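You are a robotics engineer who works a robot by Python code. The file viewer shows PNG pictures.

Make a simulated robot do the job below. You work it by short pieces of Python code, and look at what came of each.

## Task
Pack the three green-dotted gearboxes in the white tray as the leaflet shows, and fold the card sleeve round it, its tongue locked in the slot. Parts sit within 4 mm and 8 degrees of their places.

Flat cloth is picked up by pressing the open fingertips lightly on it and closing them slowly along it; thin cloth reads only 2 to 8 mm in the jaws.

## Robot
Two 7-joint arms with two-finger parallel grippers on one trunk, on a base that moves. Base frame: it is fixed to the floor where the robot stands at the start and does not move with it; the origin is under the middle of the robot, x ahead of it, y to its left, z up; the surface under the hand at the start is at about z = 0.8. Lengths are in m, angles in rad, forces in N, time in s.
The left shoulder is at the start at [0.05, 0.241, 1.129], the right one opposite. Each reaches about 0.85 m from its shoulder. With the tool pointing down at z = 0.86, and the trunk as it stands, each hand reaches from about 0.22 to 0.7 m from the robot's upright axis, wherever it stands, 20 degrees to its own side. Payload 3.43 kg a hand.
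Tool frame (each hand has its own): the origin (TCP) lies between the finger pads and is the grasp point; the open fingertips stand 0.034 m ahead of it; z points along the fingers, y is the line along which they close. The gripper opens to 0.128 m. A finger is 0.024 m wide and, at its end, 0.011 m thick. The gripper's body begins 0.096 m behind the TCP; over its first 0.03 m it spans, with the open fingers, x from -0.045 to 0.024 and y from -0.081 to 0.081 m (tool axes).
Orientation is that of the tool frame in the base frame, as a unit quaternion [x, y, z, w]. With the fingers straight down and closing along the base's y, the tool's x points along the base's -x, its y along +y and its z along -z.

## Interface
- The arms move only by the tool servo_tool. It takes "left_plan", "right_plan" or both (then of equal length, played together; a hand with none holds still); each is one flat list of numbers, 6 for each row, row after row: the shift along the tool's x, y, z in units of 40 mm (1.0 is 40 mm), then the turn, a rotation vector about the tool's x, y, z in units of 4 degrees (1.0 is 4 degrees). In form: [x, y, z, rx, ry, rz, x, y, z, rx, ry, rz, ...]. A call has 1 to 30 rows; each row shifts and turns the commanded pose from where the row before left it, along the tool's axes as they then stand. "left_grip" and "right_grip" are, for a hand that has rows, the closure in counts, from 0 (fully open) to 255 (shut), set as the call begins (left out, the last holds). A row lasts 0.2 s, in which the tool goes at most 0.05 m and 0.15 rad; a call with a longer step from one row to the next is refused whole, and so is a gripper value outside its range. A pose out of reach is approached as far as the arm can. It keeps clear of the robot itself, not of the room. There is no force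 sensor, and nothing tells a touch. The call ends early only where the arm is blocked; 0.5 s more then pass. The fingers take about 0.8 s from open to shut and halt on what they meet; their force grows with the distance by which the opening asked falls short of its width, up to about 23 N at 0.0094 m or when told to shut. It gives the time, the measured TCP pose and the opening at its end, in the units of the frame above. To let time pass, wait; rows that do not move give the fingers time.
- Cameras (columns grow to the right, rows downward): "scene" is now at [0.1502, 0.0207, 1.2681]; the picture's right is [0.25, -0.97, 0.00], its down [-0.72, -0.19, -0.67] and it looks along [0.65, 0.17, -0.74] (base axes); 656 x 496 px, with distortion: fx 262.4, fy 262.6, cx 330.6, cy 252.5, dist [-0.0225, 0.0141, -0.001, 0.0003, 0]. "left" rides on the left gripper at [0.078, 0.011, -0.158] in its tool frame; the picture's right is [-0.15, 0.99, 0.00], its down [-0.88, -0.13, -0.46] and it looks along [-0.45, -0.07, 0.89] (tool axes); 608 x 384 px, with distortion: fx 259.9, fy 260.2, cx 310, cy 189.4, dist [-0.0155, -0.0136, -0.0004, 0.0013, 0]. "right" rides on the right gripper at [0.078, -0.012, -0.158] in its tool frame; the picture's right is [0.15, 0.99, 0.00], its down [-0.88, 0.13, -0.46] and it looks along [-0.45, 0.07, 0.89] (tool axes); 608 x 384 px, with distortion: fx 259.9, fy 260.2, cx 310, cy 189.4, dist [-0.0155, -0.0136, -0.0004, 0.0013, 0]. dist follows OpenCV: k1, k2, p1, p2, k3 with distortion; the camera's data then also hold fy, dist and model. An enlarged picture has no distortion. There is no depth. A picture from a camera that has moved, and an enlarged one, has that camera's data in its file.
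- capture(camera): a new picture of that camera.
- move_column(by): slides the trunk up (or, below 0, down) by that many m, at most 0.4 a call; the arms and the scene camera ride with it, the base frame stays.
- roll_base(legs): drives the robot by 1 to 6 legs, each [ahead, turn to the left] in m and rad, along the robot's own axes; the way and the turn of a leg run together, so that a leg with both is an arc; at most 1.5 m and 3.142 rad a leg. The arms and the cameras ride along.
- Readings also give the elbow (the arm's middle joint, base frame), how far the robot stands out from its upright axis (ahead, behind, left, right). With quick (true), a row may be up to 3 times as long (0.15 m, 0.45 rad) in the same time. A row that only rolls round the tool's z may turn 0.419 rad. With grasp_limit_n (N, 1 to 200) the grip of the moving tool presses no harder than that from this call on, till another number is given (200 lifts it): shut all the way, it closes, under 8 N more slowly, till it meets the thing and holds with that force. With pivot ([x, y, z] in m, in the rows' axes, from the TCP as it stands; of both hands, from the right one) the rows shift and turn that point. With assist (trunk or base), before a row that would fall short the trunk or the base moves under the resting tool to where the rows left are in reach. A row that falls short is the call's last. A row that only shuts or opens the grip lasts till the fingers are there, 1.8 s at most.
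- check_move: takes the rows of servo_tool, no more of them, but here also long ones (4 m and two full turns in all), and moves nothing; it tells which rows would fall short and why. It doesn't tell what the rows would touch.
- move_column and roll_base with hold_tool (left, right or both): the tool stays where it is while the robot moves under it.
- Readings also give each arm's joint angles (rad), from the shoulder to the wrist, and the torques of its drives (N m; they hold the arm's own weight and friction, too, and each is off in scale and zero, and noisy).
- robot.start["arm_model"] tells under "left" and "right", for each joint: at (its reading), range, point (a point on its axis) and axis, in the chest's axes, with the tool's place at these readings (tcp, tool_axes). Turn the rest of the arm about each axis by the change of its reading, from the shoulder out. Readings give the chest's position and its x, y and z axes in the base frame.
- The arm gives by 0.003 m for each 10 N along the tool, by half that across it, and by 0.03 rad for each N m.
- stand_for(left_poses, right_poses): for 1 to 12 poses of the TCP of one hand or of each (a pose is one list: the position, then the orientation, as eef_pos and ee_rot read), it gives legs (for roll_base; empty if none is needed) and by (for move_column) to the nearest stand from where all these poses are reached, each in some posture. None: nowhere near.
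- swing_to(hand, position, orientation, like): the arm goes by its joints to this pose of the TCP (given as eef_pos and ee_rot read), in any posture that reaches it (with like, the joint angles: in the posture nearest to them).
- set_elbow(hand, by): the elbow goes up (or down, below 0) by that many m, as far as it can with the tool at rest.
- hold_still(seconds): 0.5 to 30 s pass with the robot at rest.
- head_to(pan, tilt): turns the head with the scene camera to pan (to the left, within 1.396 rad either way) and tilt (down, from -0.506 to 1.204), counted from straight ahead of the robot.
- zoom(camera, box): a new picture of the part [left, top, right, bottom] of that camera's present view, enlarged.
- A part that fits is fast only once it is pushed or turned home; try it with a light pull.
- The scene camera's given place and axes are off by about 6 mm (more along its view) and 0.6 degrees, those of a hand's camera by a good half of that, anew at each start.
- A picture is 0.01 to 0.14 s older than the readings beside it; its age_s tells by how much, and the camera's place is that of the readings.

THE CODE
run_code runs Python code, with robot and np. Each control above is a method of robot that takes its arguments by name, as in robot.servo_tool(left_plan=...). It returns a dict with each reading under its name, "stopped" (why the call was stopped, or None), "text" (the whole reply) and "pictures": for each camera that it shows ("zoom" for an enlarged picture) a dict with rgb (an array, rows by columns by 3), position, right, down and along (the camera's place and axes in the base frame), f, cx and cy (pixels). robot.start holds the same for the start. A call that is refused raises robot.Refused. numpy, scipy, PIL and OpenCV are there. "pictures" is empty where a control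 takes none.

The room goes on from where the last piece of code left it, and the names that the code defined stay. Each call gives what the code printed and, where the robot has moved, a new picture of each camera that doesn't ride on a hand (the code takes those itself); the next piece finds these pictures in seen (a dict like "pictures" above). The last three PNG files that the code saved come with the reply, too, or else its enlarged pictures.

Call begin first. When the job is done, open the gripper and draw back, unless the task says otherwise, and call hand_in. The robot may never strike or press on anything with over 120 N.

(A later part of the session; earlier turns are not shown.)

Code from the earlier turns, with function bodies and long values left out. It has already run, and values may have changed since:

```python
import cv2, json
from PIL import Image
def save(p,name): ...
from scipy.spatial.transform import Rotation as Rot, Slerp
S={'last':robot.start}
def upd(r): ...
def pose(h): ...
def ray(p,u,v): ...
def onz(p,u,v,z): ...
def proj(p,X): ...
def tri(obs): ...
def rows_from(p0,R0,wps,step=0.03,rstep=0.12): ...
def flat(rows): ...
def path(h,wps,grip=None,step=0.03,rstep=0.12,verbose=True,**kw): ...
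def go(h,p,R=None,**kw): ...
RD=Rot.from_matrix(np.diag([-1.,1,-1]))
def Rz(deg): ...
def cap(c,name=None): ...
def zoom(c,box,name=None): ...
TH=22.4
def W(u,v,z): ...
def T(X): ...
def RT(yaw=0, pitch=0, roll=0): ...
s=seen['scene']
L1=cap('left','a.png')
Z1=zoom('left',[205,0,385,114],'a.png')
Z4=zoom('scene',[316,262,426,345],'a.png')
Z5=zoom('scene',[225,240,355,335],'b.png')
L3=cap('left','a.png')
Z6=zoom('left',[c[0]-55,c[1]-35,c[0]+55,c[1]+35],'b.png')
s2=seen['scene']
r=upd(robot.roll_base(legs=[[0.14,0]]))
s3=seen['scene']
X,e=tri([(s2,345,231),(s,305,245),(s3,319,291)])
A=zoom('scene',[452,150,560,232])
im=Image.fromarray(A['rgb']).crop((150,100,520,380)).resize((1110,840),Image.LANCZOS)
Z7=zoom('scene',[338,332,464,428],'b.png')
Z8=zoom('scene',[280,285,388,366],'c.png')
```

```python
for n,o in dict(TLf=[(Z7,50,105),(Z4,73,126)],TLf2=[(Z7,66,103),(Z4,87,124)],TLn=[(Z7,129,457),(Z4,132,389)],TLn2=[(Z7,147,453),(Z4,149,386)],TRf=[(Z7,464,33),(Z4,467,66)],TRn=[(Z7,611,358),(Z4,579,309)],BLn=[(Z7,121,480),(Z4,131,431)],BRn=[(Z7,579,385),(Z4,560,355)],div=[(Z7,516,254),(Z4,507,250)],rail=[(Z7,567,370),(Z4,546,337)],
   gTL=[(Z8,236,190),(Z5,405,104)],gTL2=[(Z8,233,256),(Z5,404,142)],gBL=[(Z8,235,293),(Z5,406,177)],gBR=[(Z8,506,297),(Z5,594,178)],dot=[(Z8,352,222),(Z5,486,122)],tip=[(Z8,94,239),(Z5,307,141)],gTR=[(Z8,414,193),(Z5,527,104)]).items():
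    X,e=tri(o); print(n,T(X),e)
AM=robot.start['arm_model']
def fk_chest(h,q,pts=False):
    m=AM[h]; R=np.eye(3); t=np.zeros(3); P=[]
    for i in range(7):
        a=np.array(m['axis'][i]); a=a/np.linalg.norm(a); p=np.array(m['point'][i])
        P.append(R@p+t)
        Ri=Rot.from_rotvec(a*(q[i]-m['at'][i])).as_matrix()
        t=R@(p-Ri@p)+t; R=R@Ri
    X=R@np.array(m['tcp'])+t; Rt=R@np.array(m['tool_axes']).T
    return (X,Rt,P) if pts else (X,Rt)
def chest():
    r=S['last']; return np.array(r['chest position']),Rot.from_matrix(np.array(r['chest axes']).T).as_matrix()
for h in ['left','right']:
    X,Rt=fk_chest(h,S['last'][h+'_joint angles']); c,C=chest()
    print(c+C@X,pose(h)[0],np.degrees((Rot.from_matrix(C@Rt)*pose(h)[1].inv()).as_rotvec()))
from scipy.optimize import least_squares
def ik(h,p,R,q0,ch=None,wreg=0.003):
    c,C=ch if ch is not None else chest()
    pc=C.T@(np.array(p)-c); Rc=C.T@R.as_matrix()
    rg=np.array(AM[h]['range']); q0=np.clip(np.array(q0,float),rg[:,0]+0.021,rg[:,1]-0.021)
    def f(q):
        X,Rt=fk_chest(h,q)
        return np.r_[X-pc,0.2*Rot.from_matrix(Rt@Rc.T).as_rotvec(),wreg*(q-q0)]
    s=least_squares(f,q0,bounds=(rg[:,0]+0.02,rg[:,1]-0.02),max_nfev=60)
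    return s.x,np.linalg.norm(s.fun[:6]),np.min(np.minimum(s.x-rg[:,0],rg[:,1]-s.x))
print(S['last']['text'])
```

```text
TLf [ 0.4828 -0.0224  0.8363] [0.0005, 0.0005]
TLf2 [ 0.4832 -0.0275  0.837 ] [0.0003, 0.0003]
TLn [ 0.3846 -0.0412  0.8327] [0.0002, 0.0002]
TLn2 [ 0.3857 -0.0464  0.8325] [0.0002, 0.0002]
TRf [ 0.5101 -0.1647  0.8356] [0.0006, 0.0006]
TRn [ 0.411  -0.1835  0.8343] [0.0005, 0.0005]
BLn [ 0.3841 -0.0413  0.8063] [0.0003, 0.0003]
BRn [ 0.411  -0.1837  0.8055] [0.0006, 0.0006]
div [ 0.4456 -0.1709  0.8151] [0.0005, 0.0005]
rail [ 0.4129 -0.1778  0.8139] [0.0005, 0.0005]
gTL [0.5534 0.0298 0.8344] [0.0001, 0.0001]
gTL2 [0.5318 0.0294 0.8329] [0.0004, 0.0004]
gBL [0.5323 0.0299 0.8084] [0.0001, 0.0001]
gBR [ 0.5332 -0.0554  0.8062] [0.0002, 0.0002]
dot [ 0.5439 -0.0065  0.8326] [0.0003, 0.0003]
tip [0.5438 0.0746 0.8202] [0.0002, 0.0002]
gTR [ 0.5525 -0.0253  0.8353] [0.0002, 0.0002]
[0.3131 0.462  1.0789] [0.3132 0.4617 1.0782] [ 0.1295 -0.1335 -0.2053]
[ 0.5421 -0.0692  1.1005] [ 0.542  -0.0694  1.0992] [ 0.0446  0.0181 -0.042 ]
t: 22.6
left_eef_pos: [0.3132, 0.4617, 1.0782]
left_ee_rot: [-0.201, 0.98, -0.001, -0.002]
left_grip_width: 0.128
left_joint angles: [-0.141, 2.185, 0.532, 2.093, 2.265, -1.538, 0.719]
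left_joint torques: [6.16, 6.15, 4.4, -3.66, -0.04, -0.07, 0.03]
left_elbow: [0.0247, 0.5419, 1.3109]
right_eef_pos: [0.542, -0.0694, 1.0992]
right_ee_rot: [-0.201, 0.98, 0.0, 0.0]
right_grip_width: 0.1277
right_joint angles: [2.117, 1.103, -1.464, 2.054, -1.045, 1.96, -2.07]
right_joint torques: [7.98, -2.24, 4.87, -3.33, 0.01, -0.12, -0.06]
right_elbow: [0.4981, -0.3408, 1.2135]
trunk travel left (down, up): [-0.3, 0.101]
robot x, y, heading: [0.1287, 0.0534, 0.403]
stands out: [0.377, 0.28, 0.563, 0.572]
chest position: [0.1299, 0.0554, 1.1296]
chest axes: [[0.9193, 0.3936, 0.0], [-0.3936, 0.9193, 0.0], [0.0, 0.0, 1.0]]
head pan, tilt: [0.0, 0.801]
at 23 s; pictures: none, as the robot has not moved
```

```python
qr=np.array(S['last']['right_joint angles'])
for sg in [(1,1,-1,1,-1,1,-1),(1,1,1,1,1,1,1),(1,1,-1,1,-1,-1,-1)]:
    print(sg,fk_chest('left',qr*np.array(sg))[0],fk_chest('right',qr)[0])
rng=np.random.default_rng(0)
def ik_all(h,p,R,n=25,ch=None):
    rg=np.array(AM[h]['range']); out=[]
    for k in range(n):
        q,e,m=ik(h,p,R,rng.uniform(rg[:,0],rg[:,1]),ch,wreg=0.0003)
        if e<0.002:
            X,Rt,P=fk_chest(h,q,True); out.append((round(m,2),q.round(2),P[3].round(2)))
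    return sorted(out,key=lambda x:-x[0])
for nm,p,R in [('tray',W(0.447,-0.104,0.84),RT(-90+11)),('card',W(0.69,0.174,0.84),RT(-90)),('g1',W(0.543,0.0,0.85),RT(90)),('g2',W(0.77,0.3,0.85),RT(0)),('g2b',W(0.77,0.3,0.85),RT(180))]:
    print(nm)
    for o in ik_all('left',p,R,14)[:5]: print('  ',o)
```

```text
(1, 1, -1, 1, -1, 1, -1) [ 0.0493  0.4428 -0.1996] [ 0.3299 -0.2768 -0.0291]
(1, 1, 1, 1, 1, 1, 1) [ 0.3298  0.277  -0.029 ] [ 0.3299 -0.2768 -0.0291]
(1, 1, -1, 1, -1, -1, -1) [-0.1231  0.6435  0.1478] [ 0.3299 -0.2768 -0.0291]
tray
   (np.float64(0.28), array([ 1.55, -0.13, -1.73,  1.68,  1.54, -1.42,  0.42]), array([ 0.36,  0.18, -0.01]))
   (np.float64(0.27), array([ 1.48, -0.12, -1.67,  1.68, -1.67,  1.5 , -2.73]), array([ 0.35,  0.19, -0.03]))
   (np.float64(0.26), array([ 1.39, -0.11, -1.6 ,  1.68, -1.75,  1.59, -2.74]), array([ 0.35,  0.19, -0.05]))
   (np.float64(0.25), array([ 1.66, -0.15, -1.81,  1.68, -1.51,  1.31, -2.73]), array([0.35, 0.18, 0.02]))
   (np.float64(0.02), array([ 0.97, -0.17, -1.26,  1.68,  0.98, -1.99,  0.23]), array([ 0.3 ,  0.17, -0.16]))
card
   (np.float64(0.19), array([ 1.12,  0.39, -0.98,  1.3 ,  1.04, -1.82, -0.87]), array([ 0.32,  0.34, -0.12]))
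   (np.float64(0.1), array([ 1.96,  0.26, -2.47,  1.3 , -0.89,  0.99,  2.21]), array([0.34, 0.31, 0.1 ]))
   (np.float64(0.02), array([ 0.96,  0.25, -0.64,  1.3 ,  0.72, -1.99, -1.01]), array([ 0.31,  0.31, -0.16]))
   (np.float64(0.02), array([ 0.96,  0.25, -0.64,  1.3 , -2.43,  1.99,  2.13]), array([ 0.31,  0.3 , -0.16]))
g1
   (np.float64(0.58), array([ 1.72,  0.18, -1.87,  1.7 , -1.46,  1.28, -0.1 ]), array([0.36, 0.28, 0.04]))
   (np.float64(0.54), array([ 1.84,  0.13, -2.01,  1.7 , -1.34,  1.15, -0.13]), array([0.35, 0.26, 0.07]))
   (np.float64(0.02), array([ 1.02,  0.11, -1.09,  1.7 ,  1.02, -1.99,  2.89]), array([ 0.32,  0.26, -0.16]))
   (np.float64(0.02), array([ 1.21,  0.19, -1.31,  1.7 ,  1.24, -1.79,  2.98]), array([ 0.34,  0.28, -0.1 ]))
   (np.float64(0.02), array([ 1.02,  0.11, -1.09,  1.7 ,  1.02, -1.99,  2.89]), array([ 0.32,  0.26, -0.16]))
g2
   (np.float64(0.62), array([ 1.62,  0.41, -1.94,  0.7 ,  1.87, -1.38,  0.25]), array([0.34, 0.35, 0.01]))
   (np.float64(0.59), array([ 1.63,  0.4 , -1.98,  0.7 ,  1.91, -1.37,  0.24]), array([0.34, 0.35, 0.01]))
   (np.float64(0.39), array([ 1.69,  0.37, -2.17,  0.7 ,  2.08, -1.31,  0.21]), array([0.34, 0.34, 0.02]))
   (np.float64(0.3), array([ 1.28,  0.36, -0.89,  0.7 ,  0.95, -1.71,  0.19]), array([ 0.34,  0.34, -0.07]))
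   (np.float64(0.15), array([ 1.15,  0.07,  0.05,  0.7 , -0.01, -1.85, -0.1 ]), array([ 0.34,  0.26, -0.11]))
g2b
   (np.float64(0.62), array([ 1.61,  0.41, -1.92,  0.7 , -1.29,  1.39,  0.25]), array([0.34, 0.35, 0.01]))
   (np.float64(0.38), array([ 1.36,  0.4 , -1.16,  0.7 , -1.95,  1.63,  0.24]), array([ 0.34,  0.35, -0.05]))
   (np.float64(0.25), array([ 1.73,  0.34, -2.31,  0.7 , -0.93,  1.27,  0.19]), array([0.35, 0.33, 0.03]))
   (np.float64(0.19), array([ 1.31, -0.21,  1.  ,  0.7 ,  2.13,  1.69, -0.4 ]), array([ 0.35,  0.19, -0.07]))
   (np.float64(0.17), array([ 1.75, -0.15,  2.4 ,  0.7 ,  0.81,  1.24, -0.35]), array([0.36, 0.21, 0.04]))
at 23 s; pictures: none, as the robot has not moved
```

```python
def swing(h,p,R,like=None):
    a=dict(hand=h,position=[float(x) for x in p],orientation=[float(x) for x in R.as_quat()])
    if like is not None: a['like']=[float(x) for x in like]
    r=upd(robot.swing_to(**a)); pp,RR=pose(h)
    print(h,'swung T',T(pp),'err',(pp-p)*1000,np.degrees((RR*R.inv()).as_rotvec()).round(2),r[h+'_joint angles'])
    return r
def st(h):
    p,R=pose(h); r=S['last']
    print(h,'T',T(p),'w',r[h+'_grip_width'],'q',r[h+'_joint angles'],'tq',r[h+'_joint torques'])
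go('right',W(0.40,-0.42,1.08),RT(0))
swing('left',W(0.50,0.10,1.0),RT(-60),like=[1.7,0.3,-1.73,1.8,1.4,-1.5,0.3])
go('left',W(0.447,-0.09,0.93),RT(-79)); st('left')
L4=cap('left','a.png')
```

```text
right at [ 0.5356 -0.1787  1.0839] err mm [ 5.732  57.1812  3.9   ] rot err deg [-0.09 -0.13  0.33] w 0.1277 t 24.2
Traceback (most recent call last):
  File "code15", line 12, in <module>
    swing('left',W(0.50,0.10,1.0),RT(-60),like=[1.7,0.3,-1.73,1.8,1.4,-1.5,0.3])
    ~~~~~^^^^^^^^^^^^^^^^^^^^^^^^^^^^^^^^^^^^^^^^^^^^^^^^^^^^^^^^^^^^^^^^^^^^^^^
  File "code15", line 5, in swing
    r=upd(robot.swing_to(**a)); pp,RR=pose(h)
          ~~~~~~~~~~~~~~^^^^^
Refused: it found no way there; nothing moved
at 24 s; pictures: scene
```

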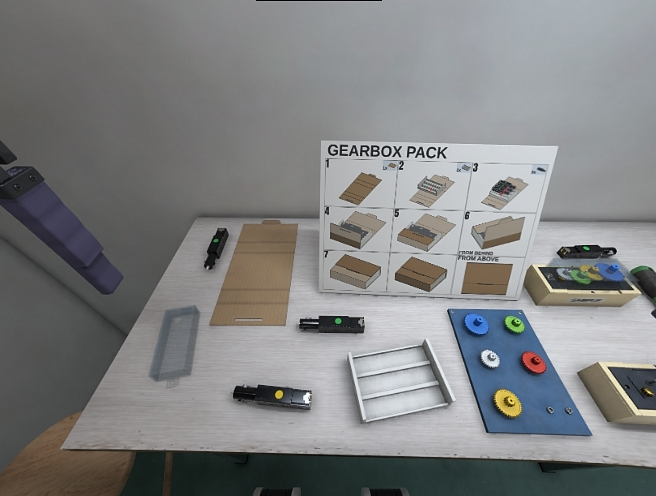

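```python
print(S['last']['text'])
def path(h,wps,grip=None,step=0.03,rstep=0.12,verbose=True,**kw):
    p0,R0=pose(h)
    rows=rows_from(p0,R0,wps,step,rstep)
    for i in range(0,len(rows),30):
        a={h+'_plan':flat(rows[i:i+30])}
        if grip is not None: a[h+'_grip']=grip
        r=upd(robot.servo_tool(**a,**kw))
        odd=[l for l in r['text'].split('\n') if ('row' in l and 'elbow' not in l[:12]) or 'block' in l]
        if odd: print(odd)
        if r.get('stopped') or odd: break
    p,R=pose(h)
    if verbose: print(h,'T',T(p),'err',T(p-np.array(wps[-1][0])).round(4)*1000,'rot',T(np.degrees((R*wps[-1][1].inv()).as_rotvec())).round(2),'w',r[h+'_grip_width'],'t',r['t'])
    return r
go('left',W(0.52,0.27,1.08),RT(0)); st('left')
p,R=pose('left')
for o in ik_all('left',p,R,14)[:8]: print('  ',o)
```

```text
t: 24.2
left_eef_pos: [0.3131, 0.4617, 1.0781]
left_ee_rot: [-0.201, 0.98, -0.001, -0.002]
left_grip_width: 0.128
left_joint angles: [-0.141, 2.185, 0.532, 2.091, 2.265, -1.539, 0.719]
left_joint torques: [6.17, 6.24, 4.54, -3.95, -0.01, -0.03, 0.04]
left_elbow: [0.0213, 0.5456, 1.3134]
right_eef_pos: [0.5356, -0.1787, 1.0839]
right_ee_rot: [-0.197, 0.98, -0.001, 0.001]
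right_grip_width: 0.1277
right_joint angles: [2.901, 1.438, -2.248, 2.14, -1.072, 2.023, -2.372]
right_joint torques: [4.41, -7.32, 4.84, -2.73, -0.1, -0.2, 0.04]
right_elbow: [0.4158, -0.4192, 1.18]
right hand out of reach, approached as far as the arm can: row 5 (row 5: joint 1, 6 at its end (1 is at the shoulder); short by 0.028 m and 0.0 rad)
right joints allow a turn about the tool's z of: [5.236, -0.524]
trunk travel left (down, up): [-0.3, 0.101]
robot x, y, heading: [0.1287, 0.0534, 0.403]
stands out: [0.377, 0.28, 0.563, 0.612]
chest position: [0.1286, 0.0559, 1.1279]
chest axes: [[0.9193, 0.3936, 0.0001], [-0.3936, 0.9193, -0.0001], [-0.0001, 0.0, 1.0]]
head pan, tilt: [0.0, 0.801]
left T [0.5194 0.2706 1.0783] err [-0.6  0.6 -1.7] rot [ 0.2  -0.16 -0.25] w 0.128 t 25.9
left T [0.5194 0.2706 1.0783] w 0.128 q [-0.363, 2.37, 0.656, 1.929, 2.306, -1.443, 0.702] tq [8.71, 4.09, 4.39, -3.78, -0.07, -0.07, 0.03]
   (np.float64(0.2), array([ 2.7 ,  0.83, -2.36,  1.93, -0.9 ,  1.51, -2.38]), array([0.16, 0.46, 0.19]))
   (np.float64(0.17), array([ 2.14,  0.99, -1.64,  1.93, -1.14,  1.84, -2.18]), array([0.21, 0.49, 0.1 ]))
   (np.float64(0.06), array([-0.26,  2.5 ,  0.48,  1.93, -0.71,  1.33, -2.55]), array([0.13, 0.42, 0.24]))
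   (np.float64(0.02), array([ 1.86,  0.98, -1.3 ,  1.93,  1.92, -1.99,  1.03]), array([0.23, 0.49, 0.06]))
   (np.float64(0.02), array([-0.23,  2.55,  0.43,  1.93,  2.48, -1.3 ,  0.55]), array([0.13, 0.41, 0.25]))
at 26 s; pictures: scene
```

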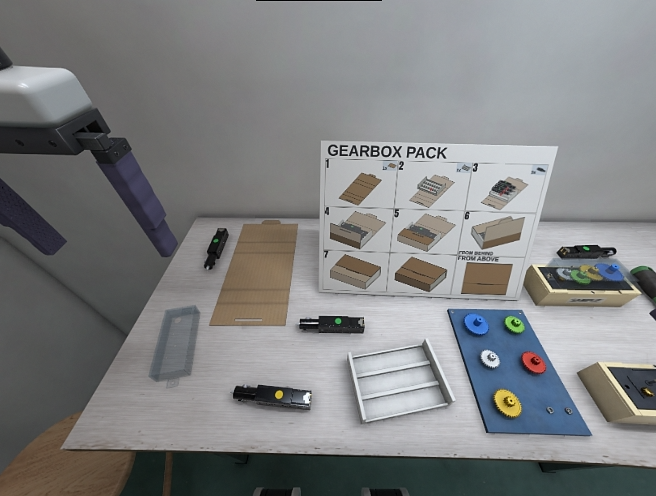

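```python
go('right',W(0.50,-0.36,1.10),RT(0)); st('right')
like=[2.14,0.99,-1.64,1.93,2.0,-1.84,0.96]
ok=False
for tgt in [W(0.52,0.27,1.05),W(0.50,0.35,1.05),W(0.45,0.42,1.05),W(0.5,0.2,1.05)]:
    try:
        swing('left',tgt,RT(0),like=like); ok=True; break
    except robot.Refused as e: print(e)
st('left')
```

```text
right T [ 0.4987 -0.3603  1.1053] err [-1.3 -0.3  5.3] rot [ 0.02  0.11 -0.25] w 0.1277 t 27.1
right T [ 0.4987 -0.3603  1.1053] w 0.1277 q [2.672, 1.199, -2.166, 1.887, -1.084, 1.888, -2.473] tq [7.51, -6.0, 5.76, -3.09, -0.08, -0.23, 0.0]
left swung T [0.5198 0.2719 1.0496] err [-0.8749  1.716  -0.4   ] [-0.11 -0.02 -0.03] [2.023, 1.028, -1.585, 1.977, 1.943, -1.817, 0.981]
left T [0.5198 0.2719 1.0496] w 0.128 q [2.023, 1.028, -1.585, 1.977, 1.943, -1.817, 0.981] tq [9.19, -2.28, 5.44, -1.81, -0.01, 0.0, 0.01]
at 32 s; pictures: scene
```

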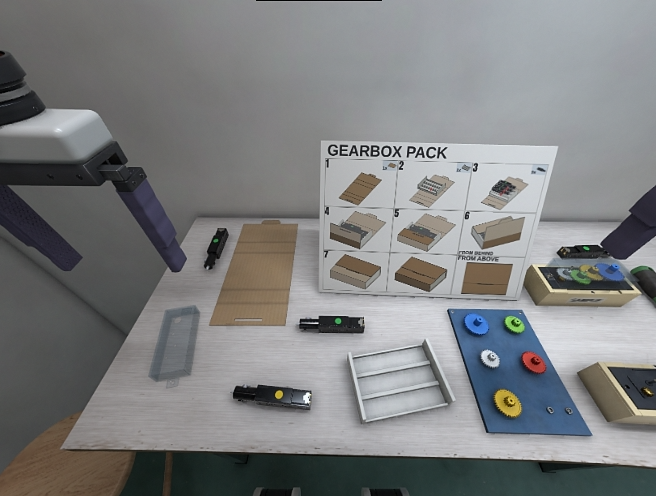

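```python
def gof(h,p,R=None,tol=0.0008,n=2,**kw):
    v=kw.pop('verbose',True)
    if R is None: R=pose(h)[1]
    r=go(h,p,R,verbose=False,**kw)
    kw.pop('grip',None)
    for i in range(n):
        pp,RR=pose(h)
        if r.get('stopped') or np.linalg.norm(pp-p)>0.012: break
        if np.linalg.norm(pp-p)<tol and (RR*R.inv()).magnitude()<0.006: break
        r=go(h,p,R,verbose=False,**kw)
    pp,RR=pose(h)
    if v: print(h,'T',T(pp),'err',T(pp-p).round(4)*1000,'rot',T(np.degrees((RR*R.inv()).as_rotvec())).round(2),'w',r[h+'_grip_width'],'t',r['t'])
    return r
go('left',W(0.60,0.22,0.97),RT(-90))
gof('left',W(0.69,0.174,0.90),RT(-90)); st('left')
L5=cap('left','a.png'); P5=pose('left')
Z9=zoom('left',[150,40,470,242],'b.png')
Z10=zoom('scene',[170,160,350,320],'c.png')
```

```text
left T [0.6009 0.2182 0.9711] err [ 0.9 -1.8  1.1] rot [ 0.13  0.22 -0.07] w 0.128 t 35.3
left T [0.6887 0.1728 0.8992] err [-1.3 -1.2 -0.8] rot [0.38 0.26 0.03] w 0.128 t 38.8
left T [0.6887 0.1728 0.8992] w 0.128 q [1.62, 0.487, -1.632, 1.318, 1.621, -1.552, -0.756] tq [15.73, 0.7, 5.83, -0.58, -0.06, -0.02, -0.04]
at 39 s; pictures: scene, a.png, b.png, c.png
```

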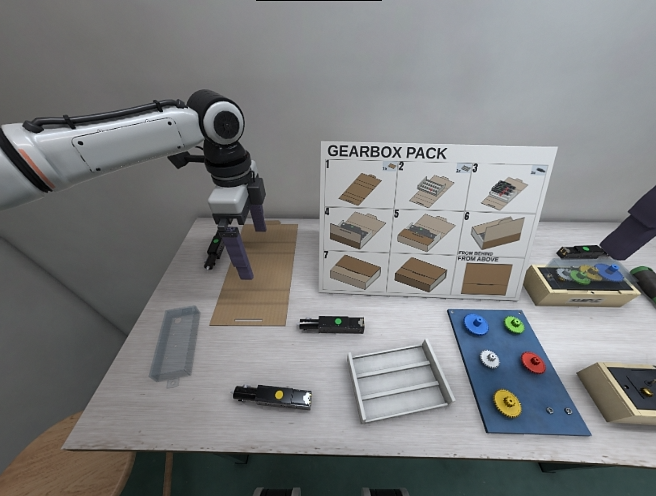

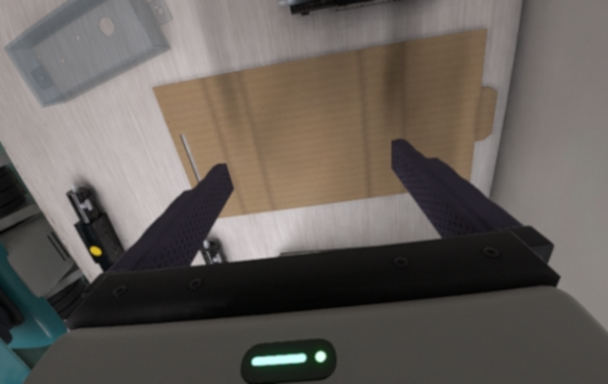

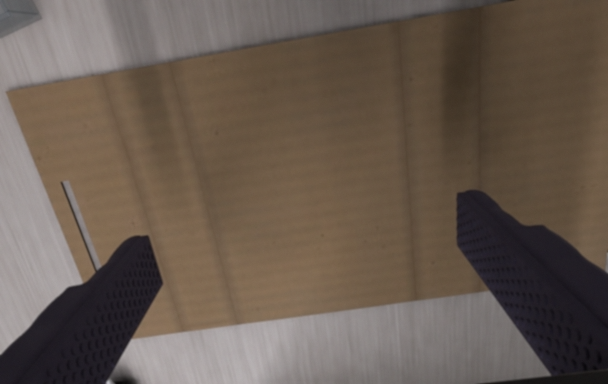

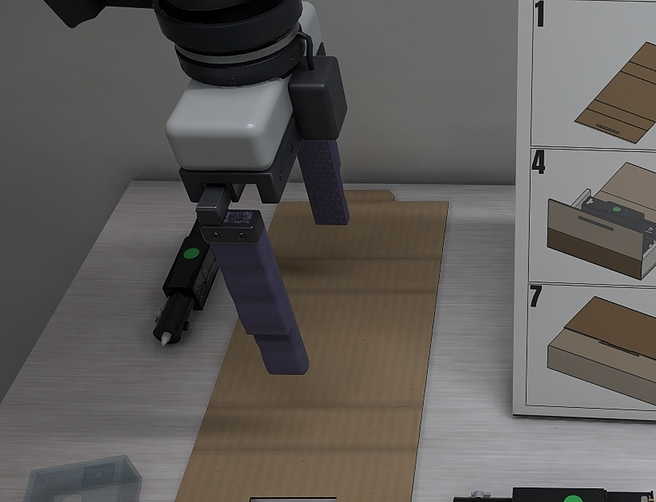

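```python
from PIL import ImageDraw
def rect(p,u0,u1,v0,v1,z,name=None,res=None,grid=0.02,gain=1.0):
    res=res or max(u1-u0,v1-v0)/900
    us=np.arange(u1,u0,-res); vs=np.arange(v1,v0,-res)
    V,U=np.meshgrid(vs,us)
    X=Rz(TH).apply(np.stack([U.ravel(),V.ravel(),np.full(U.size,z)],1))
    C=(X-np.array(p['position']))@np.array([p['right'],p['down'],p['along']],float).T
    x=C[:,0]/C[:,2]; y=C[:,1]/C[:,2]
    if p.get('dist') is not None:
        k1,k2,p1,p2,k3=p['dist']; r2=x*x+y*y; f=1+k1*r2+k2*r2*r2
        x,y=x*f+2*p1*x*y+p2*(r2+2*x*x),y*f+p1*(r2+2*y*y)+2*p2*x*y
    mx=(x*p['f']+p['cx']).reshape(U.shape).astype(np.float32); my=(y*p.get('fy',p['f'])+p['cy']).reshape(U.shape).astype(np.float32)
    img=cv2.remap(np.asarray(p['rgb']),mx,my,cv2.INTER_CUBIC)
    img=np.clip(img.astype(float)*gain,0,255).astype(np.uint8)
    im=Image.fromarray(img); d=ImageDraw.Draw(im)
    if grid:
        for u in np.arange(np.ceil(u0/grid)*grid,u1,grid):
            y_=(u1-u)/res; d.text((2,y_-5),'%.2f'%u,fill=(255,255,0))
            for v in np.arange(np.ceil(v0/grid)*grid,v1,grid):
                x_=(v1-v)/res; d.line([x_-3,y_,x_+3,y_],fill=(255,0,0)); d.line([x_,y_-3,x_,y_+3],fill=(255,0,0))
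        for v in np.arange(np.ceil(v0/grid)*grid,v1,grid):
            d.text(((v1-v)/res-10,2),'%.2f'%v,fill=(255,255,0))
    if name: im.save(name)
    return img,us,vs
rect(Z9,0.53,0.83,0.07,0.28,0.802,'a.png',gain=1.4)
for n,(u,v) in dict(nL=(8,91),c1L=(103,74),c2L=(173,61),c3L=(397,22),c4L=(483,6),c1R=(183,331),c2R=(238,323),c3R=(414,301)).items():
    print(n,T(onz(Z9,u,v,0.802)),T(onz(Z9,u,v,0.800)))
X,e=tri([(Z9,8,91),(Z1,525,36),(L1,360.5,106)]);print(T(X),e)
def step(h,d,rv=(0,0,0),grip=None,**kw):
    p,R=pose(h)
    row=list(R.inv().apply(Rz(TH).apply(d))/0.04)+list(R.inv().apply(Rz(TH).apply(rv))/4)
    a={h+'_plan':flat([row])}
    if grip is not None: a[h+'_grip']=grip
    r=upd(robot.servo_tool(**a,**kw)); return T(pose(h)[0])
for d in [(0,0,0),(0,0,0),(0.001,0,0),(0.001,0,0),(0.001,0,0),(-0.001,0,0),(-0.001,0,0),(0,0,-0.001),(0,0,-0.001),(0,0,-0.001),(0,0.001,0),(0,0.001,0)]:
    print(d,step('left',d),S['last']['t'])
```

```text
nL [0.5491 0.248  0.802 ] [0.548 0.248 0.8  ]
c1L [0.5982 0.2486 0.802 ] [0.5974 0.2486 0.8   ]
c2L [0.6335 0.2492 0.802 ] [0.633  0.2492 0.8   ]
c3L [0.7409 0.25   0.802 ] [0.7413 0.25   0.8   ]
c4L [0.7803 0.2507 0.802 ] [0.7809 0.2507 0.8   ]
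c1R [0.5987 0.0997 0.802 ] [0.598  0.0986 0.8   ]
c2R [0.6339 0.1005 0.802 ] [0.6334 0.0994 0.8   ]
c3R [0.742  0.1005 0.802 ] [0.7423 0.0994 0.8   ]
[0.5469 0.2475 0.7977] [0.0005, 0.001, 0.0014]
(0, 0, 0) [0.6887 0.1728 0.8992] 39.1
(0, 0, 0) [0.6887 0.1729 0.8992] 39.4
(0.001, 0, 0) [0.689  0.1738 0.8974] 40.0
(0.001, 0, 0) [0.691  0.1718 0.8987] 40.7
(0.001, 0, 0) [0.6909 0.1717 0.8987] 40.9
(-0.001, 0, 0) [0.6911 0.1715 0.899 ] 41.6
(-0.001, 0, 0) [0.6894 0.1738 0.8983] 42.3
(0, 0, -0.001) [0.6902 0.1725 0.8975] 42.7
(0, 0, -0.001) [0.6905 0.1727 0.8972] 43.1
(0, 0, -0.001) [0.6901 0.1723 0.896 ] 43.5
(0, 0.001, 0) [0.6907 0.174  0.8965] 43.9
(0, 0.001, 0) [0.6887 0.1749 0.8963] 44.3
at 44 s; pictures: scene, a.png
```

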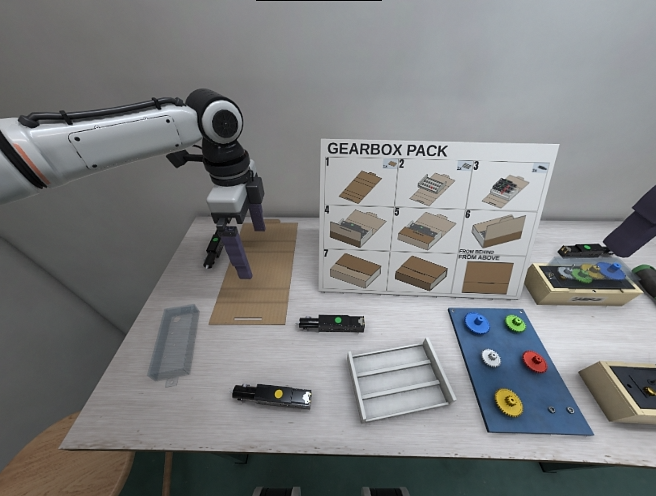

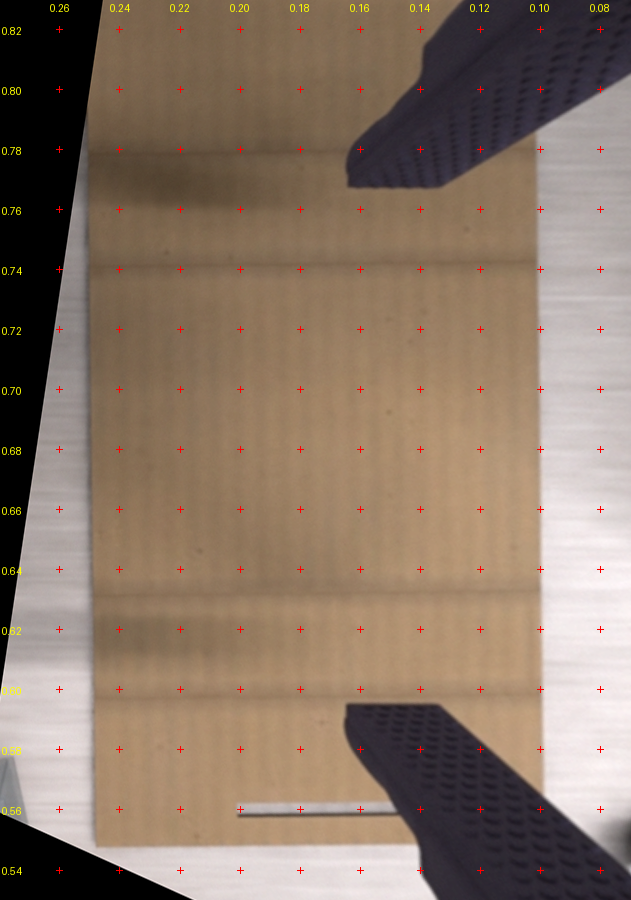

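```python
CMD={}
def sync(h=None):
    for k in ([h] if h else ['left','right']): CMD[k]=pose(k)
def blend(h,g):
    p,R=pose(h); pc,Rc=CMD[h]
    CMD[h]=(pc+g*(p-pc),Rot.from_rotvec(g*(R*Rc.inv()).as_rotvec())*Rc)
def oddlines(r): return [l for l in r['text'].split('\n') if ('row ' in l) or 'block' in l]
def mv(h,wps,grip=None,step=0.03,rstep=0.12,g=0.3,verbose=True,**kw):
    if isinstance(wps,tuple): wps=[wps]
    p0,R0=CMD[h]
    rows=rows_from(p0,R0,wps,step,rstep); bad=False
    for i in range(0,len(rows),30):
        a={h+'_plan':flat(rows[i:i+30])}
        if grip is not None: a[h+'_grip']=grip
        r=upd(robot.servo_tool(**a,**kw))
        odd=oddlines(r)
        if odd: print(odd)
        if r.get('stopped') or odd: bad=True; break
    p,R=pose(h); pt,Rt=np.array(wps[-1][0]),wps[-1][1]
    if bad: sync(h)
    else:
        CMD[h]=(pt,Rt)
        if g: blend(h,g)
    if verbose: print(h,'T',T(p),'err',T(p-pt).round(4)*1000,'rot',T(np.degrees((R*Rt.inv()).as_rotvec())).round(2),'w',r[h+'_grip_width'],'t',r['t'])
    r['bad']=bad
    return r
def grip(h,c,**kw):
    r=upd(robot.servo_tool(**{h+'_plan':[0.0]*6,h+'_grip':int(c)},**kw)); print('grip',h,r[h+'_grip_width'],T(pose(h)[0])); return r
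sync()
mv('left',(W(0.6873,0.1746,0.86),RT(-89.5)),g=0.5)
mv('left',(W(0.6873,0.1746,0.845),RT(-89.5)),g=0.4)
for z in np.arange(0.842,0.8315,-0.001):
    r=mv('left',(W(0.6873,0.1746,z),RT(-89.5)),g=0,verbose=False)
    print(round(z,4),T(pose('left')[0]),r['left_joint torques'])
    if r['bad']: break
for i in range(2):
    r=grip('left',0); print(r['left_joint torques'])
mv('left',(W(0.6873,0.1746,0.86),RT(-89.5)),g=0)
```

```text
left T [0.689  0.1746 0.8595] err [ 1.7  0.  -0.5] rot [-0.09 -0.06 -0.15] w 0.128 t 45.4
left T [0.6888 0.1745 0.8446] err [ 1.5 -0.1 -0.4] rot [-0.06  0.09 -0.15] w 0.128 t 46.0
0.842 [0.6877 0.1746 0.8428] [15.35, -0.06, 5.69, -0.25, -0.15, 0.02, -0.03]
0.841 [0.6887 0.1751 0.8415] [14.95, -0.37, 5.75, -0.33, -0.12, -0.01, 0.06]
0.84 [0.6874 0.1745 0.8405] [15.34, 0.62, 6.04, -0.13, -0.13, 0.05, 0.08]
0.839 [0.6868 0.175  0.839 ] [15.24, -0.18, 5.65, -0.79, -0.05, 0.01, 0.0]
0.838 [0.6871 0.1746 0.8377] [15.57, -0.22, 5.68, -0.62, -0.12, 0.04, 0.0]
0.837 [0.6869 0.1756 0.8375] [15.41, 0.64, 6.02, 0.04, -0.07, 0.03, -0.01]
0.836 [0.6871 0.1764 0.8365] [14.53, -0.05, 5.42, -0.43, 0.02, -0.17, 0.01]
0.835 [0.6871 0.1759 0.8365] [14.28, -0.53, 5.38, -0.24, 0.14, 0.15, 0.0]
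0.834 [0.6871 0.1759 0.8365] [12.7, 0.19, 4.92, -0.51, 0.03, 0.25, -0.08]
0.833 [0.6871 0.1759 0.8364] [13.51, -0.06, 5.08, -0.04, 0.07, 0.15, -0.01]
0.832 [0.6864 0.175  0.8367] [12.68, -0.77, 5.1, -0.41, -0.04, 0.61, -0.07]
grip left 0.128 [0.6864 0.175  0.8367]
[13.13, -0.7, 4.68, -0.22, -0.03, 0.67, 0.03]
grip left 0.128 [0.6864 0.175  0.8367]
[12.99, -0.56, 4.75, -0.06, -0.01, 0.67, 0.04]
left T [0.6869 0.1719 0.861 ] err [-0.4 -2.7  1. ] rot [-0.09 -0.06 -0.15] w 0.128 t 52.2
at 52 s; pictures: scene
```

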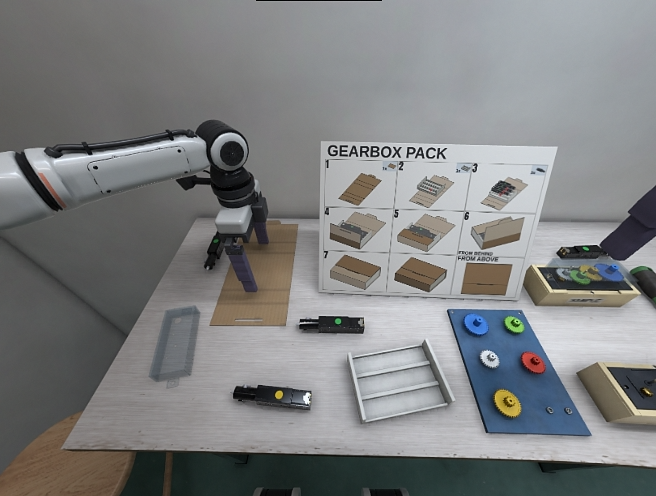

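```python
mv('left',[(W(0.66,0.1746,0.92),RT(-89.5)),(W(0.52,0.1,0.92),RT(-85)),(W(0.447,-0.104,0.90),RT(-79.2))]); st('left')
L6=cap('left')
Z11=zoom('left',[150,30,470,232],'b.png')
rect(Z11,0.36,0.54,-0.21,0.0,0.833,'a.png',grid=0.01)
```

```text
left T [ 0.4506 -0.1041  0.9017] err [ 3.6 -0.1  1.7] rot [ 0.11  0.23 -0.17] w 0.128 t 56.0
left T [ 0.4506 -0.1041  0.9017] w 0.128 q [1.662, -0.115, -1.618, 1.682, 1.658, -1.504, 0.394] tq [11.08, 1.22, 6.39, -0.68, -0.11, 0.05, -0.01]
at 56 s; pictures: scene, b.png, a.png
```

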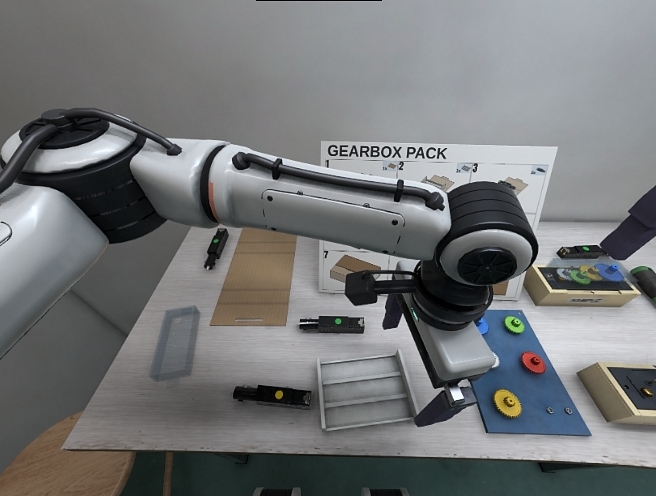

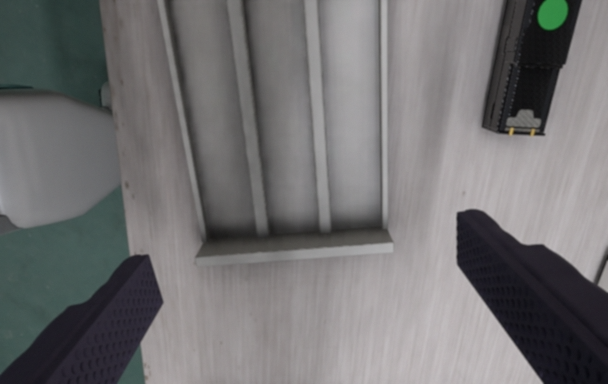

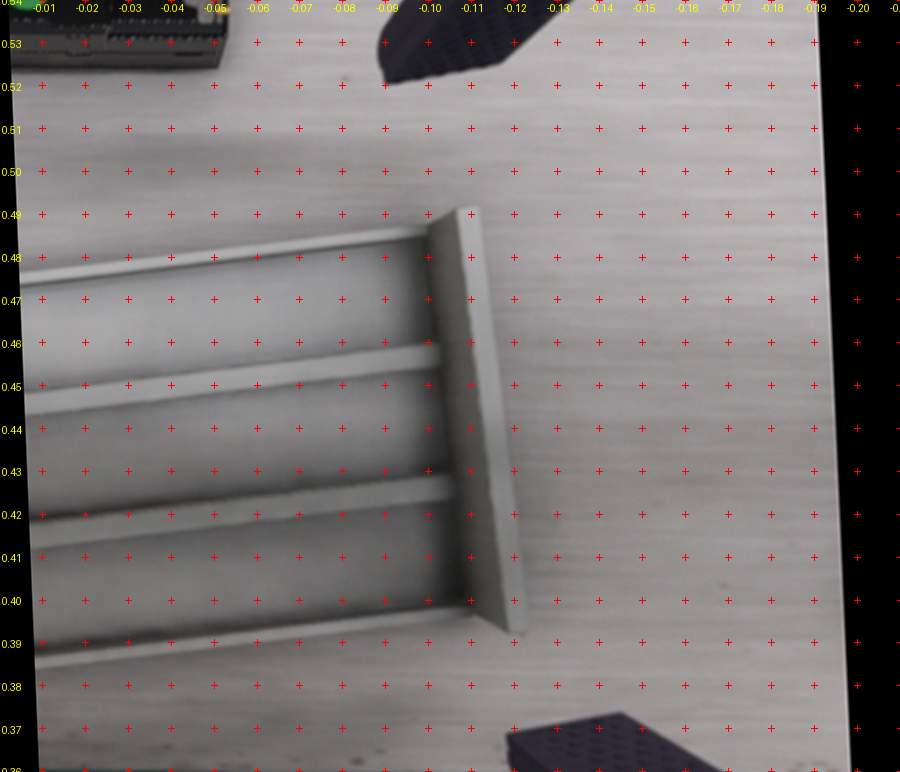

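```python
upd(robot.hold_still(seconds=2))
mv('left',(W(0.435,-0.04,0.90),RT(-83.5)),g=0.5)
L6=cap('left')
Z11=zoom('left',[150,20,470,222],'b.png')
rect(Z11,0.36,0.52,-0.14,0.05,0.833,'a.png',grid=0.01)
```

```text
left T [ 0.4344 -0.0386  0.9019] err [-0.6  1.4  1.9] rot [ 0.14 -0.18  0.02] w 0.128 t 59.0
at 59 s; pictures: scene, b.png, a.png
```

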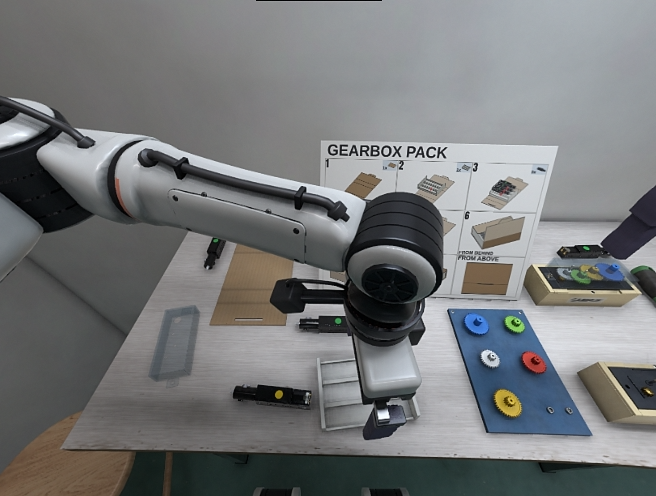

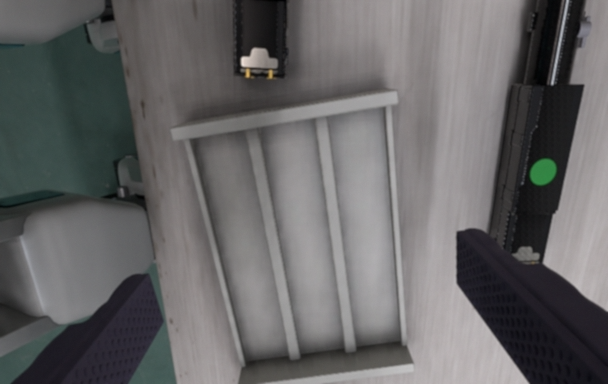

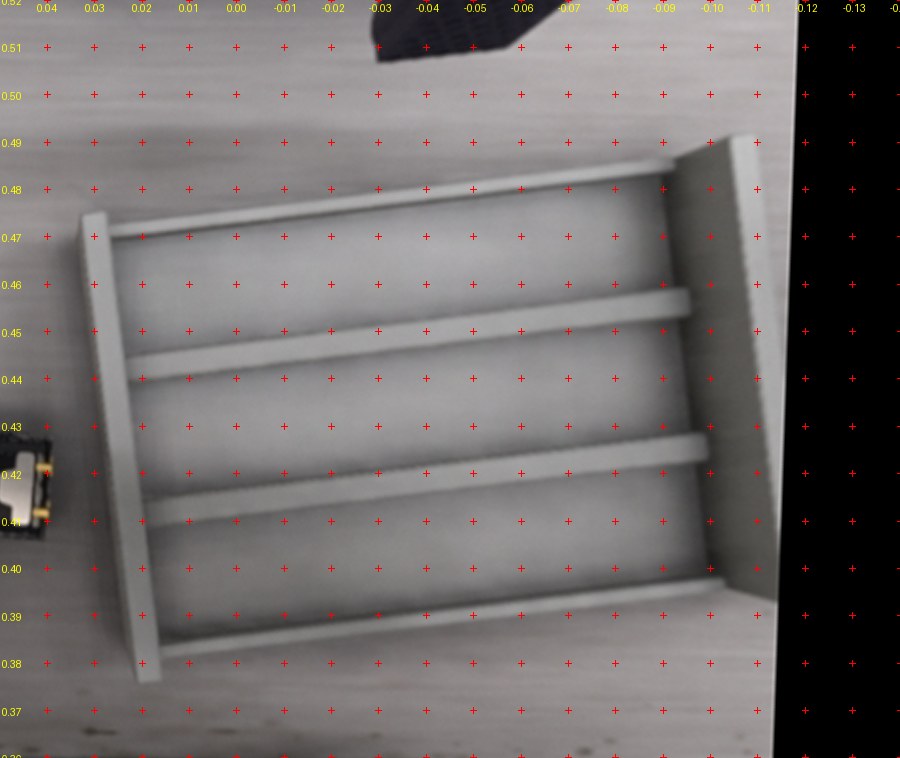

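```python
Rt=RT(-90+6.7)
mv('left',(W(0.4336,-0.0443,0.865),Rt),g=0.4)
mv('left',(W(0.4336,-0.0443,0.8375),Rt),step=0.015)
La=cap('left')
grip('left',255,grasp_limit_n=15)
L7=cap('left','a.png')
Z12=zoom('left',[140,60,480,275],'b.png')
```

```text
left T [ 0.4339 -0.0436  0.8649] err [ 0.3  0.7 -0.1] rot [-0.32  0.04 -0.18] w 0.128 t 59.8
left T [ 0.432  -0.0454  0.8378] err [-1.6 -1.1  0.3] rot [-0.32  0.04 -0.18] w 0.128 t 60.6
grip left 0.1012 [ 0.4321 -0.0454  0.8377]
at 62 s; pictures: scene, a.png, b.png
```

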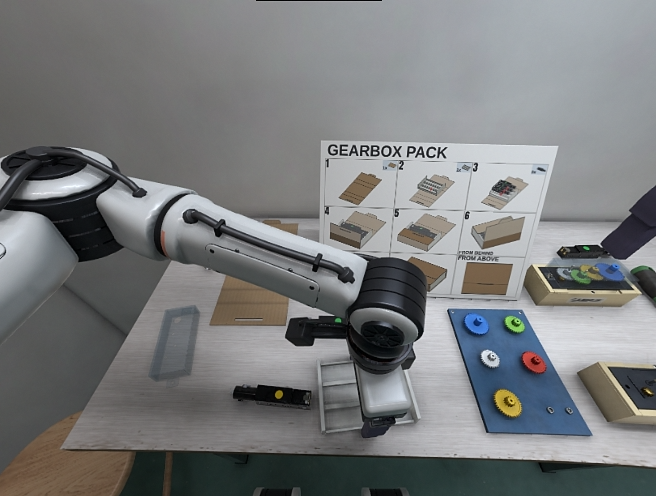

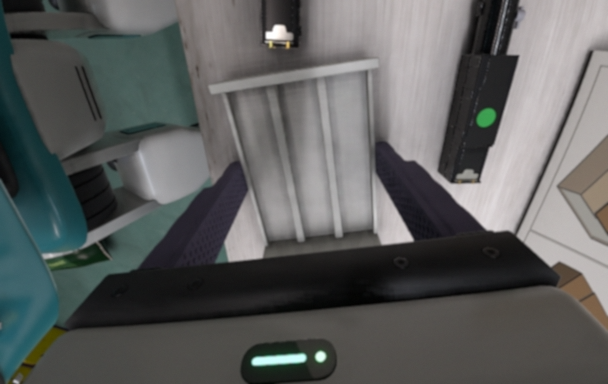

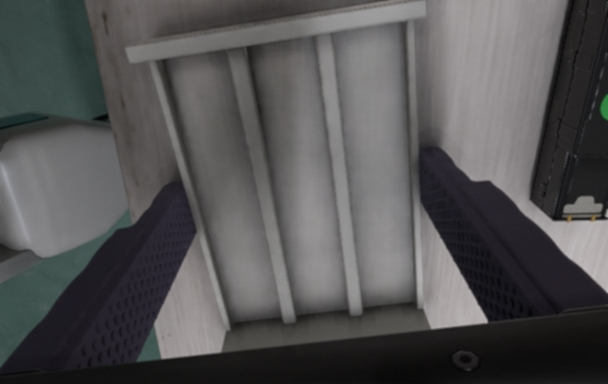

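```python
mv('left',(W(0.4336,-0.0443,0.90),Rt),step=0.015)
mv('left',[(W(0.50,0.1746,0.90),RT(-89.5)),(W(0.6873,0.1746,0.89),RT(-89.5))],step=0.025,g=0.5)
mv('left',(W(0.6873,0.1746,0.845),RT(-89.5)),step=0.015,g=0.4)
Z13=zoom('left',[140,40,480,255],'b.png')
rect(Z13,0.61,0.77,0.08,0.27,0.802,'a.png',grid=0.01,gain=1.3)
Z14=zoom('scene',[190,225,320,325],'c.png')
```

```text
left T [ 0.4326 -0.0459  0.8997] err [-1.  -1.6 -0.3] rot [0.25 0.05 0.39] w 0.1012 t 63.9
left T [0.6876 0.175  0.8892] err [ 0.3  0.4 -0.8] rot [0.13 0.22 0.1 ] w 0.1012 t 67.9
left T [0.6882 0.1733 0.8442] err [ 0.9 -1.3 -0.8] rot [0.13 0.22 0.1 ] w 0.1012 t 68.8
at 69 s; pictures: scene, b.png, a.png, c.png
```

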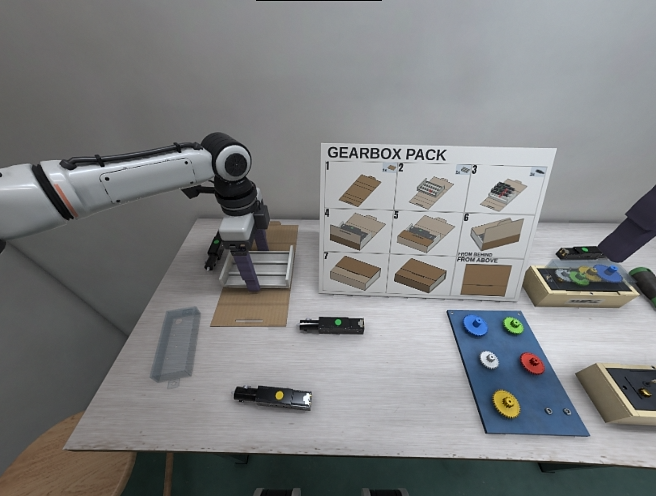

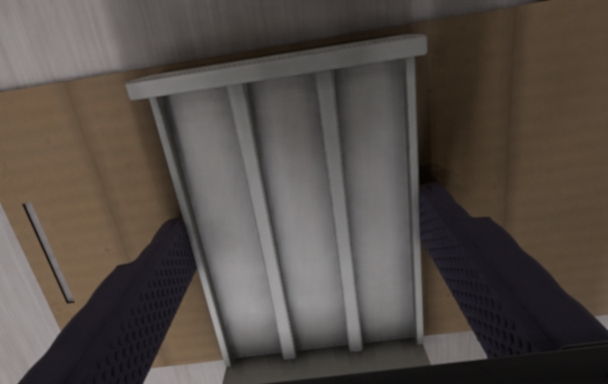

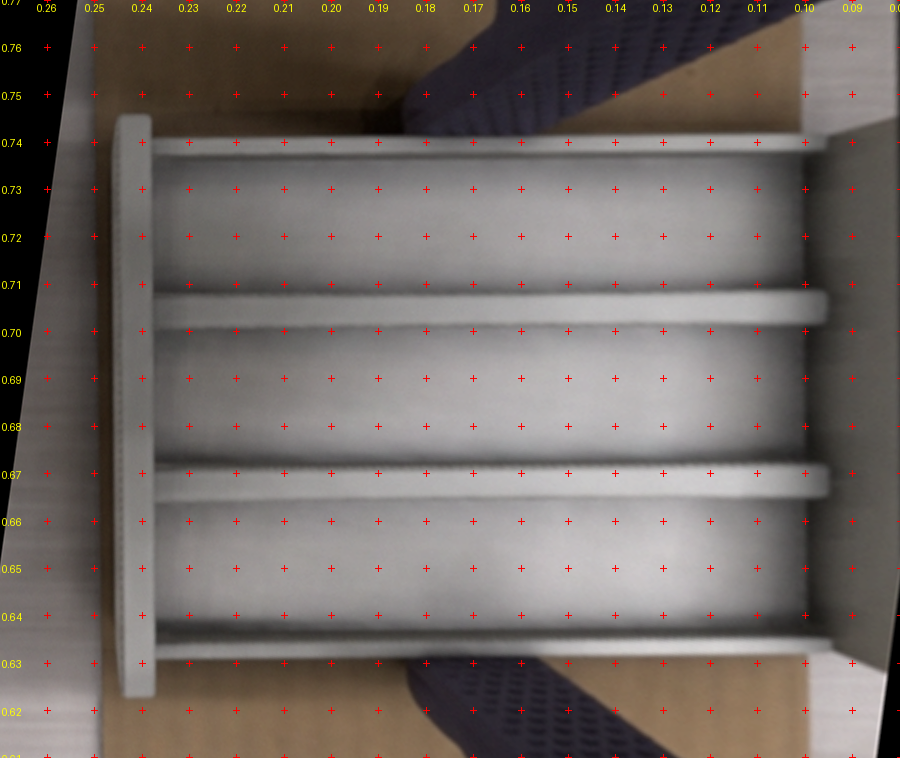

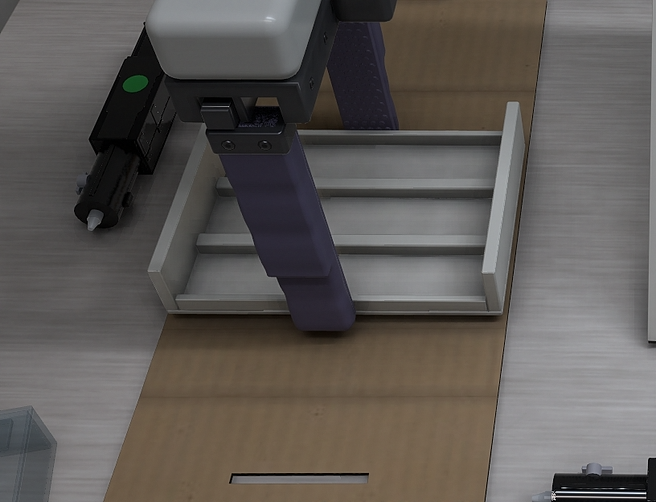

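```python
pc,Rc=CMD['left']
mv('left',(W(0.6873,0.1752,0.8385),RT(-89.5)),step=0.004,g=0)
def cnt(w): return int(round(np.clip((0.128-w)/0.128*255,0,255)))
grip('left',cnt(0.112))
mv('left',(W(0.6873,0.1752,0.90),RT(-89.5)),step=0.015,grip=cnt(0.112))
grip('left',0)
Z13=zoom('left',[170,35,450,212])
rect(Z13,0.61,0.77,0.08,0.27,0.802,'a.png',grid=0.01,gain=1.3)
Z14=zoom('scene',[200,230,310,312],'c.png')
```

```text
left T [0.6876 0.1745 0.8393] err [ 0.3 -0.7  0.8] rot [-0.25 -0.03  0.1 ] w 0.1012 t 69.7
grip left 0.1122 [0.6883 0.1731 0.8385]
left T [0.6884 0.1764 0.9006] err [1.1 1.2 0.6] rot [-0.25 -0.03  0.1 ] w 0.1122 t 72.0
grip left 0.1281 [0.687  0.176  0.8988]
at 73 s; pictures: scene, a.png, c.png
```

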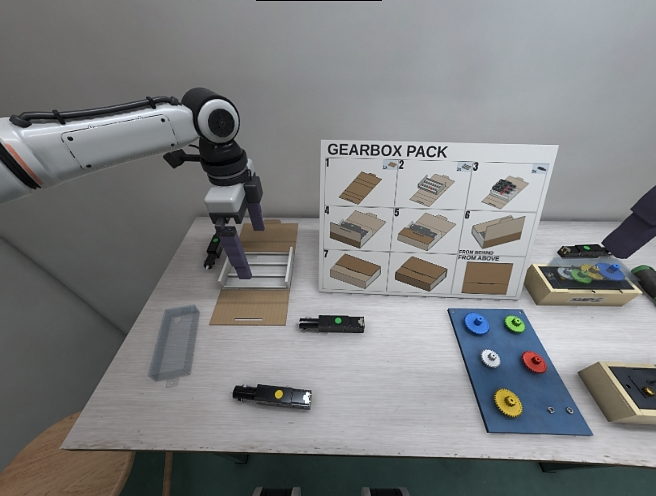

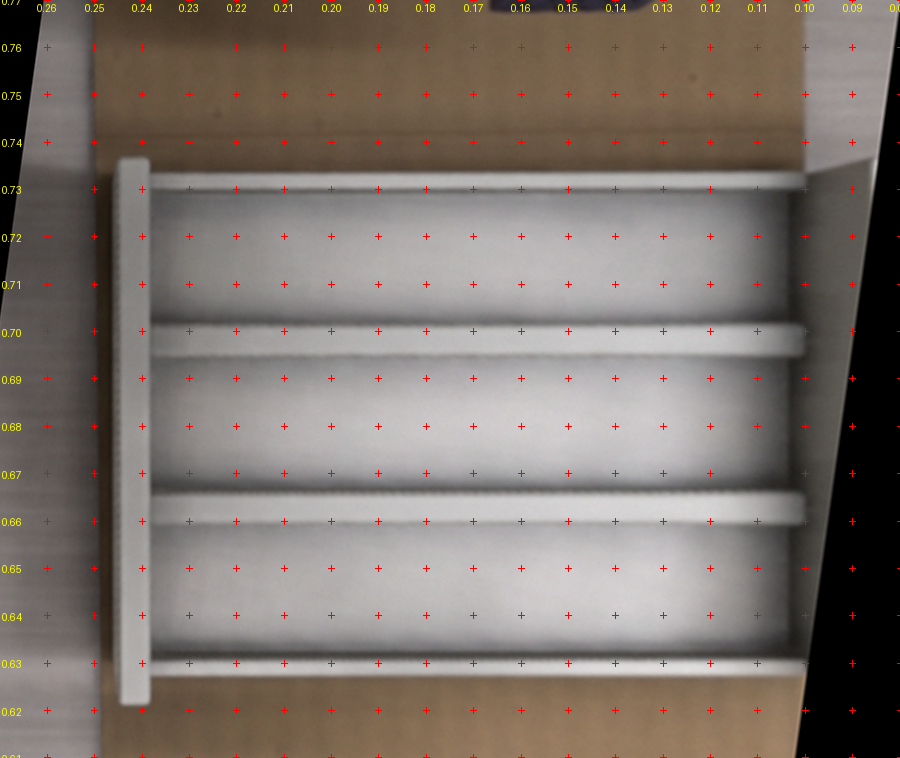

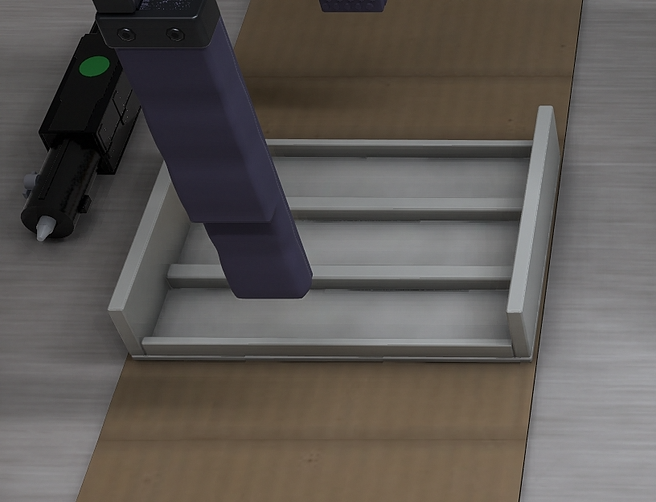

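```python
mv('left',(W(0.6873,0.1752,0.86),RT(-89.5)),step=0.015)
mv('left',(W(0.6873,0.1752,0.8395),RT(-89.5)),step=0.01)
for w in [0.118,0.112,0.107,0.1035]:
    grip('left',cnt(w))
Za=zoom('left',[140,40,480,255])
rect(Za,0.61,0.77,0.08,0.27,0.802,'a.png',grid=0.01,gain=1.3)
for w in [0.108,0.115]:
    grip('left',cnt(w))
Zb=zoom('left',[140,40,480,255])
rect(Zb,0.61,0.77,0.08,0.27,0.802,'b.png',grid=0.01,gain=1.3)
```

```text
left T [0.6856 0.1753 0.8586] err [-1.7  0.1 -1.4] rot [-0.25 -0.03  0.1 ] w 0.1281 t 73.8
left T [0.688  0.1751 0.8392] err [ 0.7 -0.1 -0.3] rot [-0.25 -0.03  0.1 ] w 0.1281 t 74.7
grip left 0.118 [0.6881 0.1744 0.8391]
grip left 0.1121 [0.6887 0.1753 0.8379]
grip left 0.1071 [0.6888 0.1753 0.838 ]
grip left 0.103 [0.6888 0.1753 0.838 ]
grip left 0.1079 [0.6886 0.1752 0.838 ]
grip left 0.1152 [0.6888 0.1753 0.838 ]
at 79 s; pictures: scene, a.png, b.png
```

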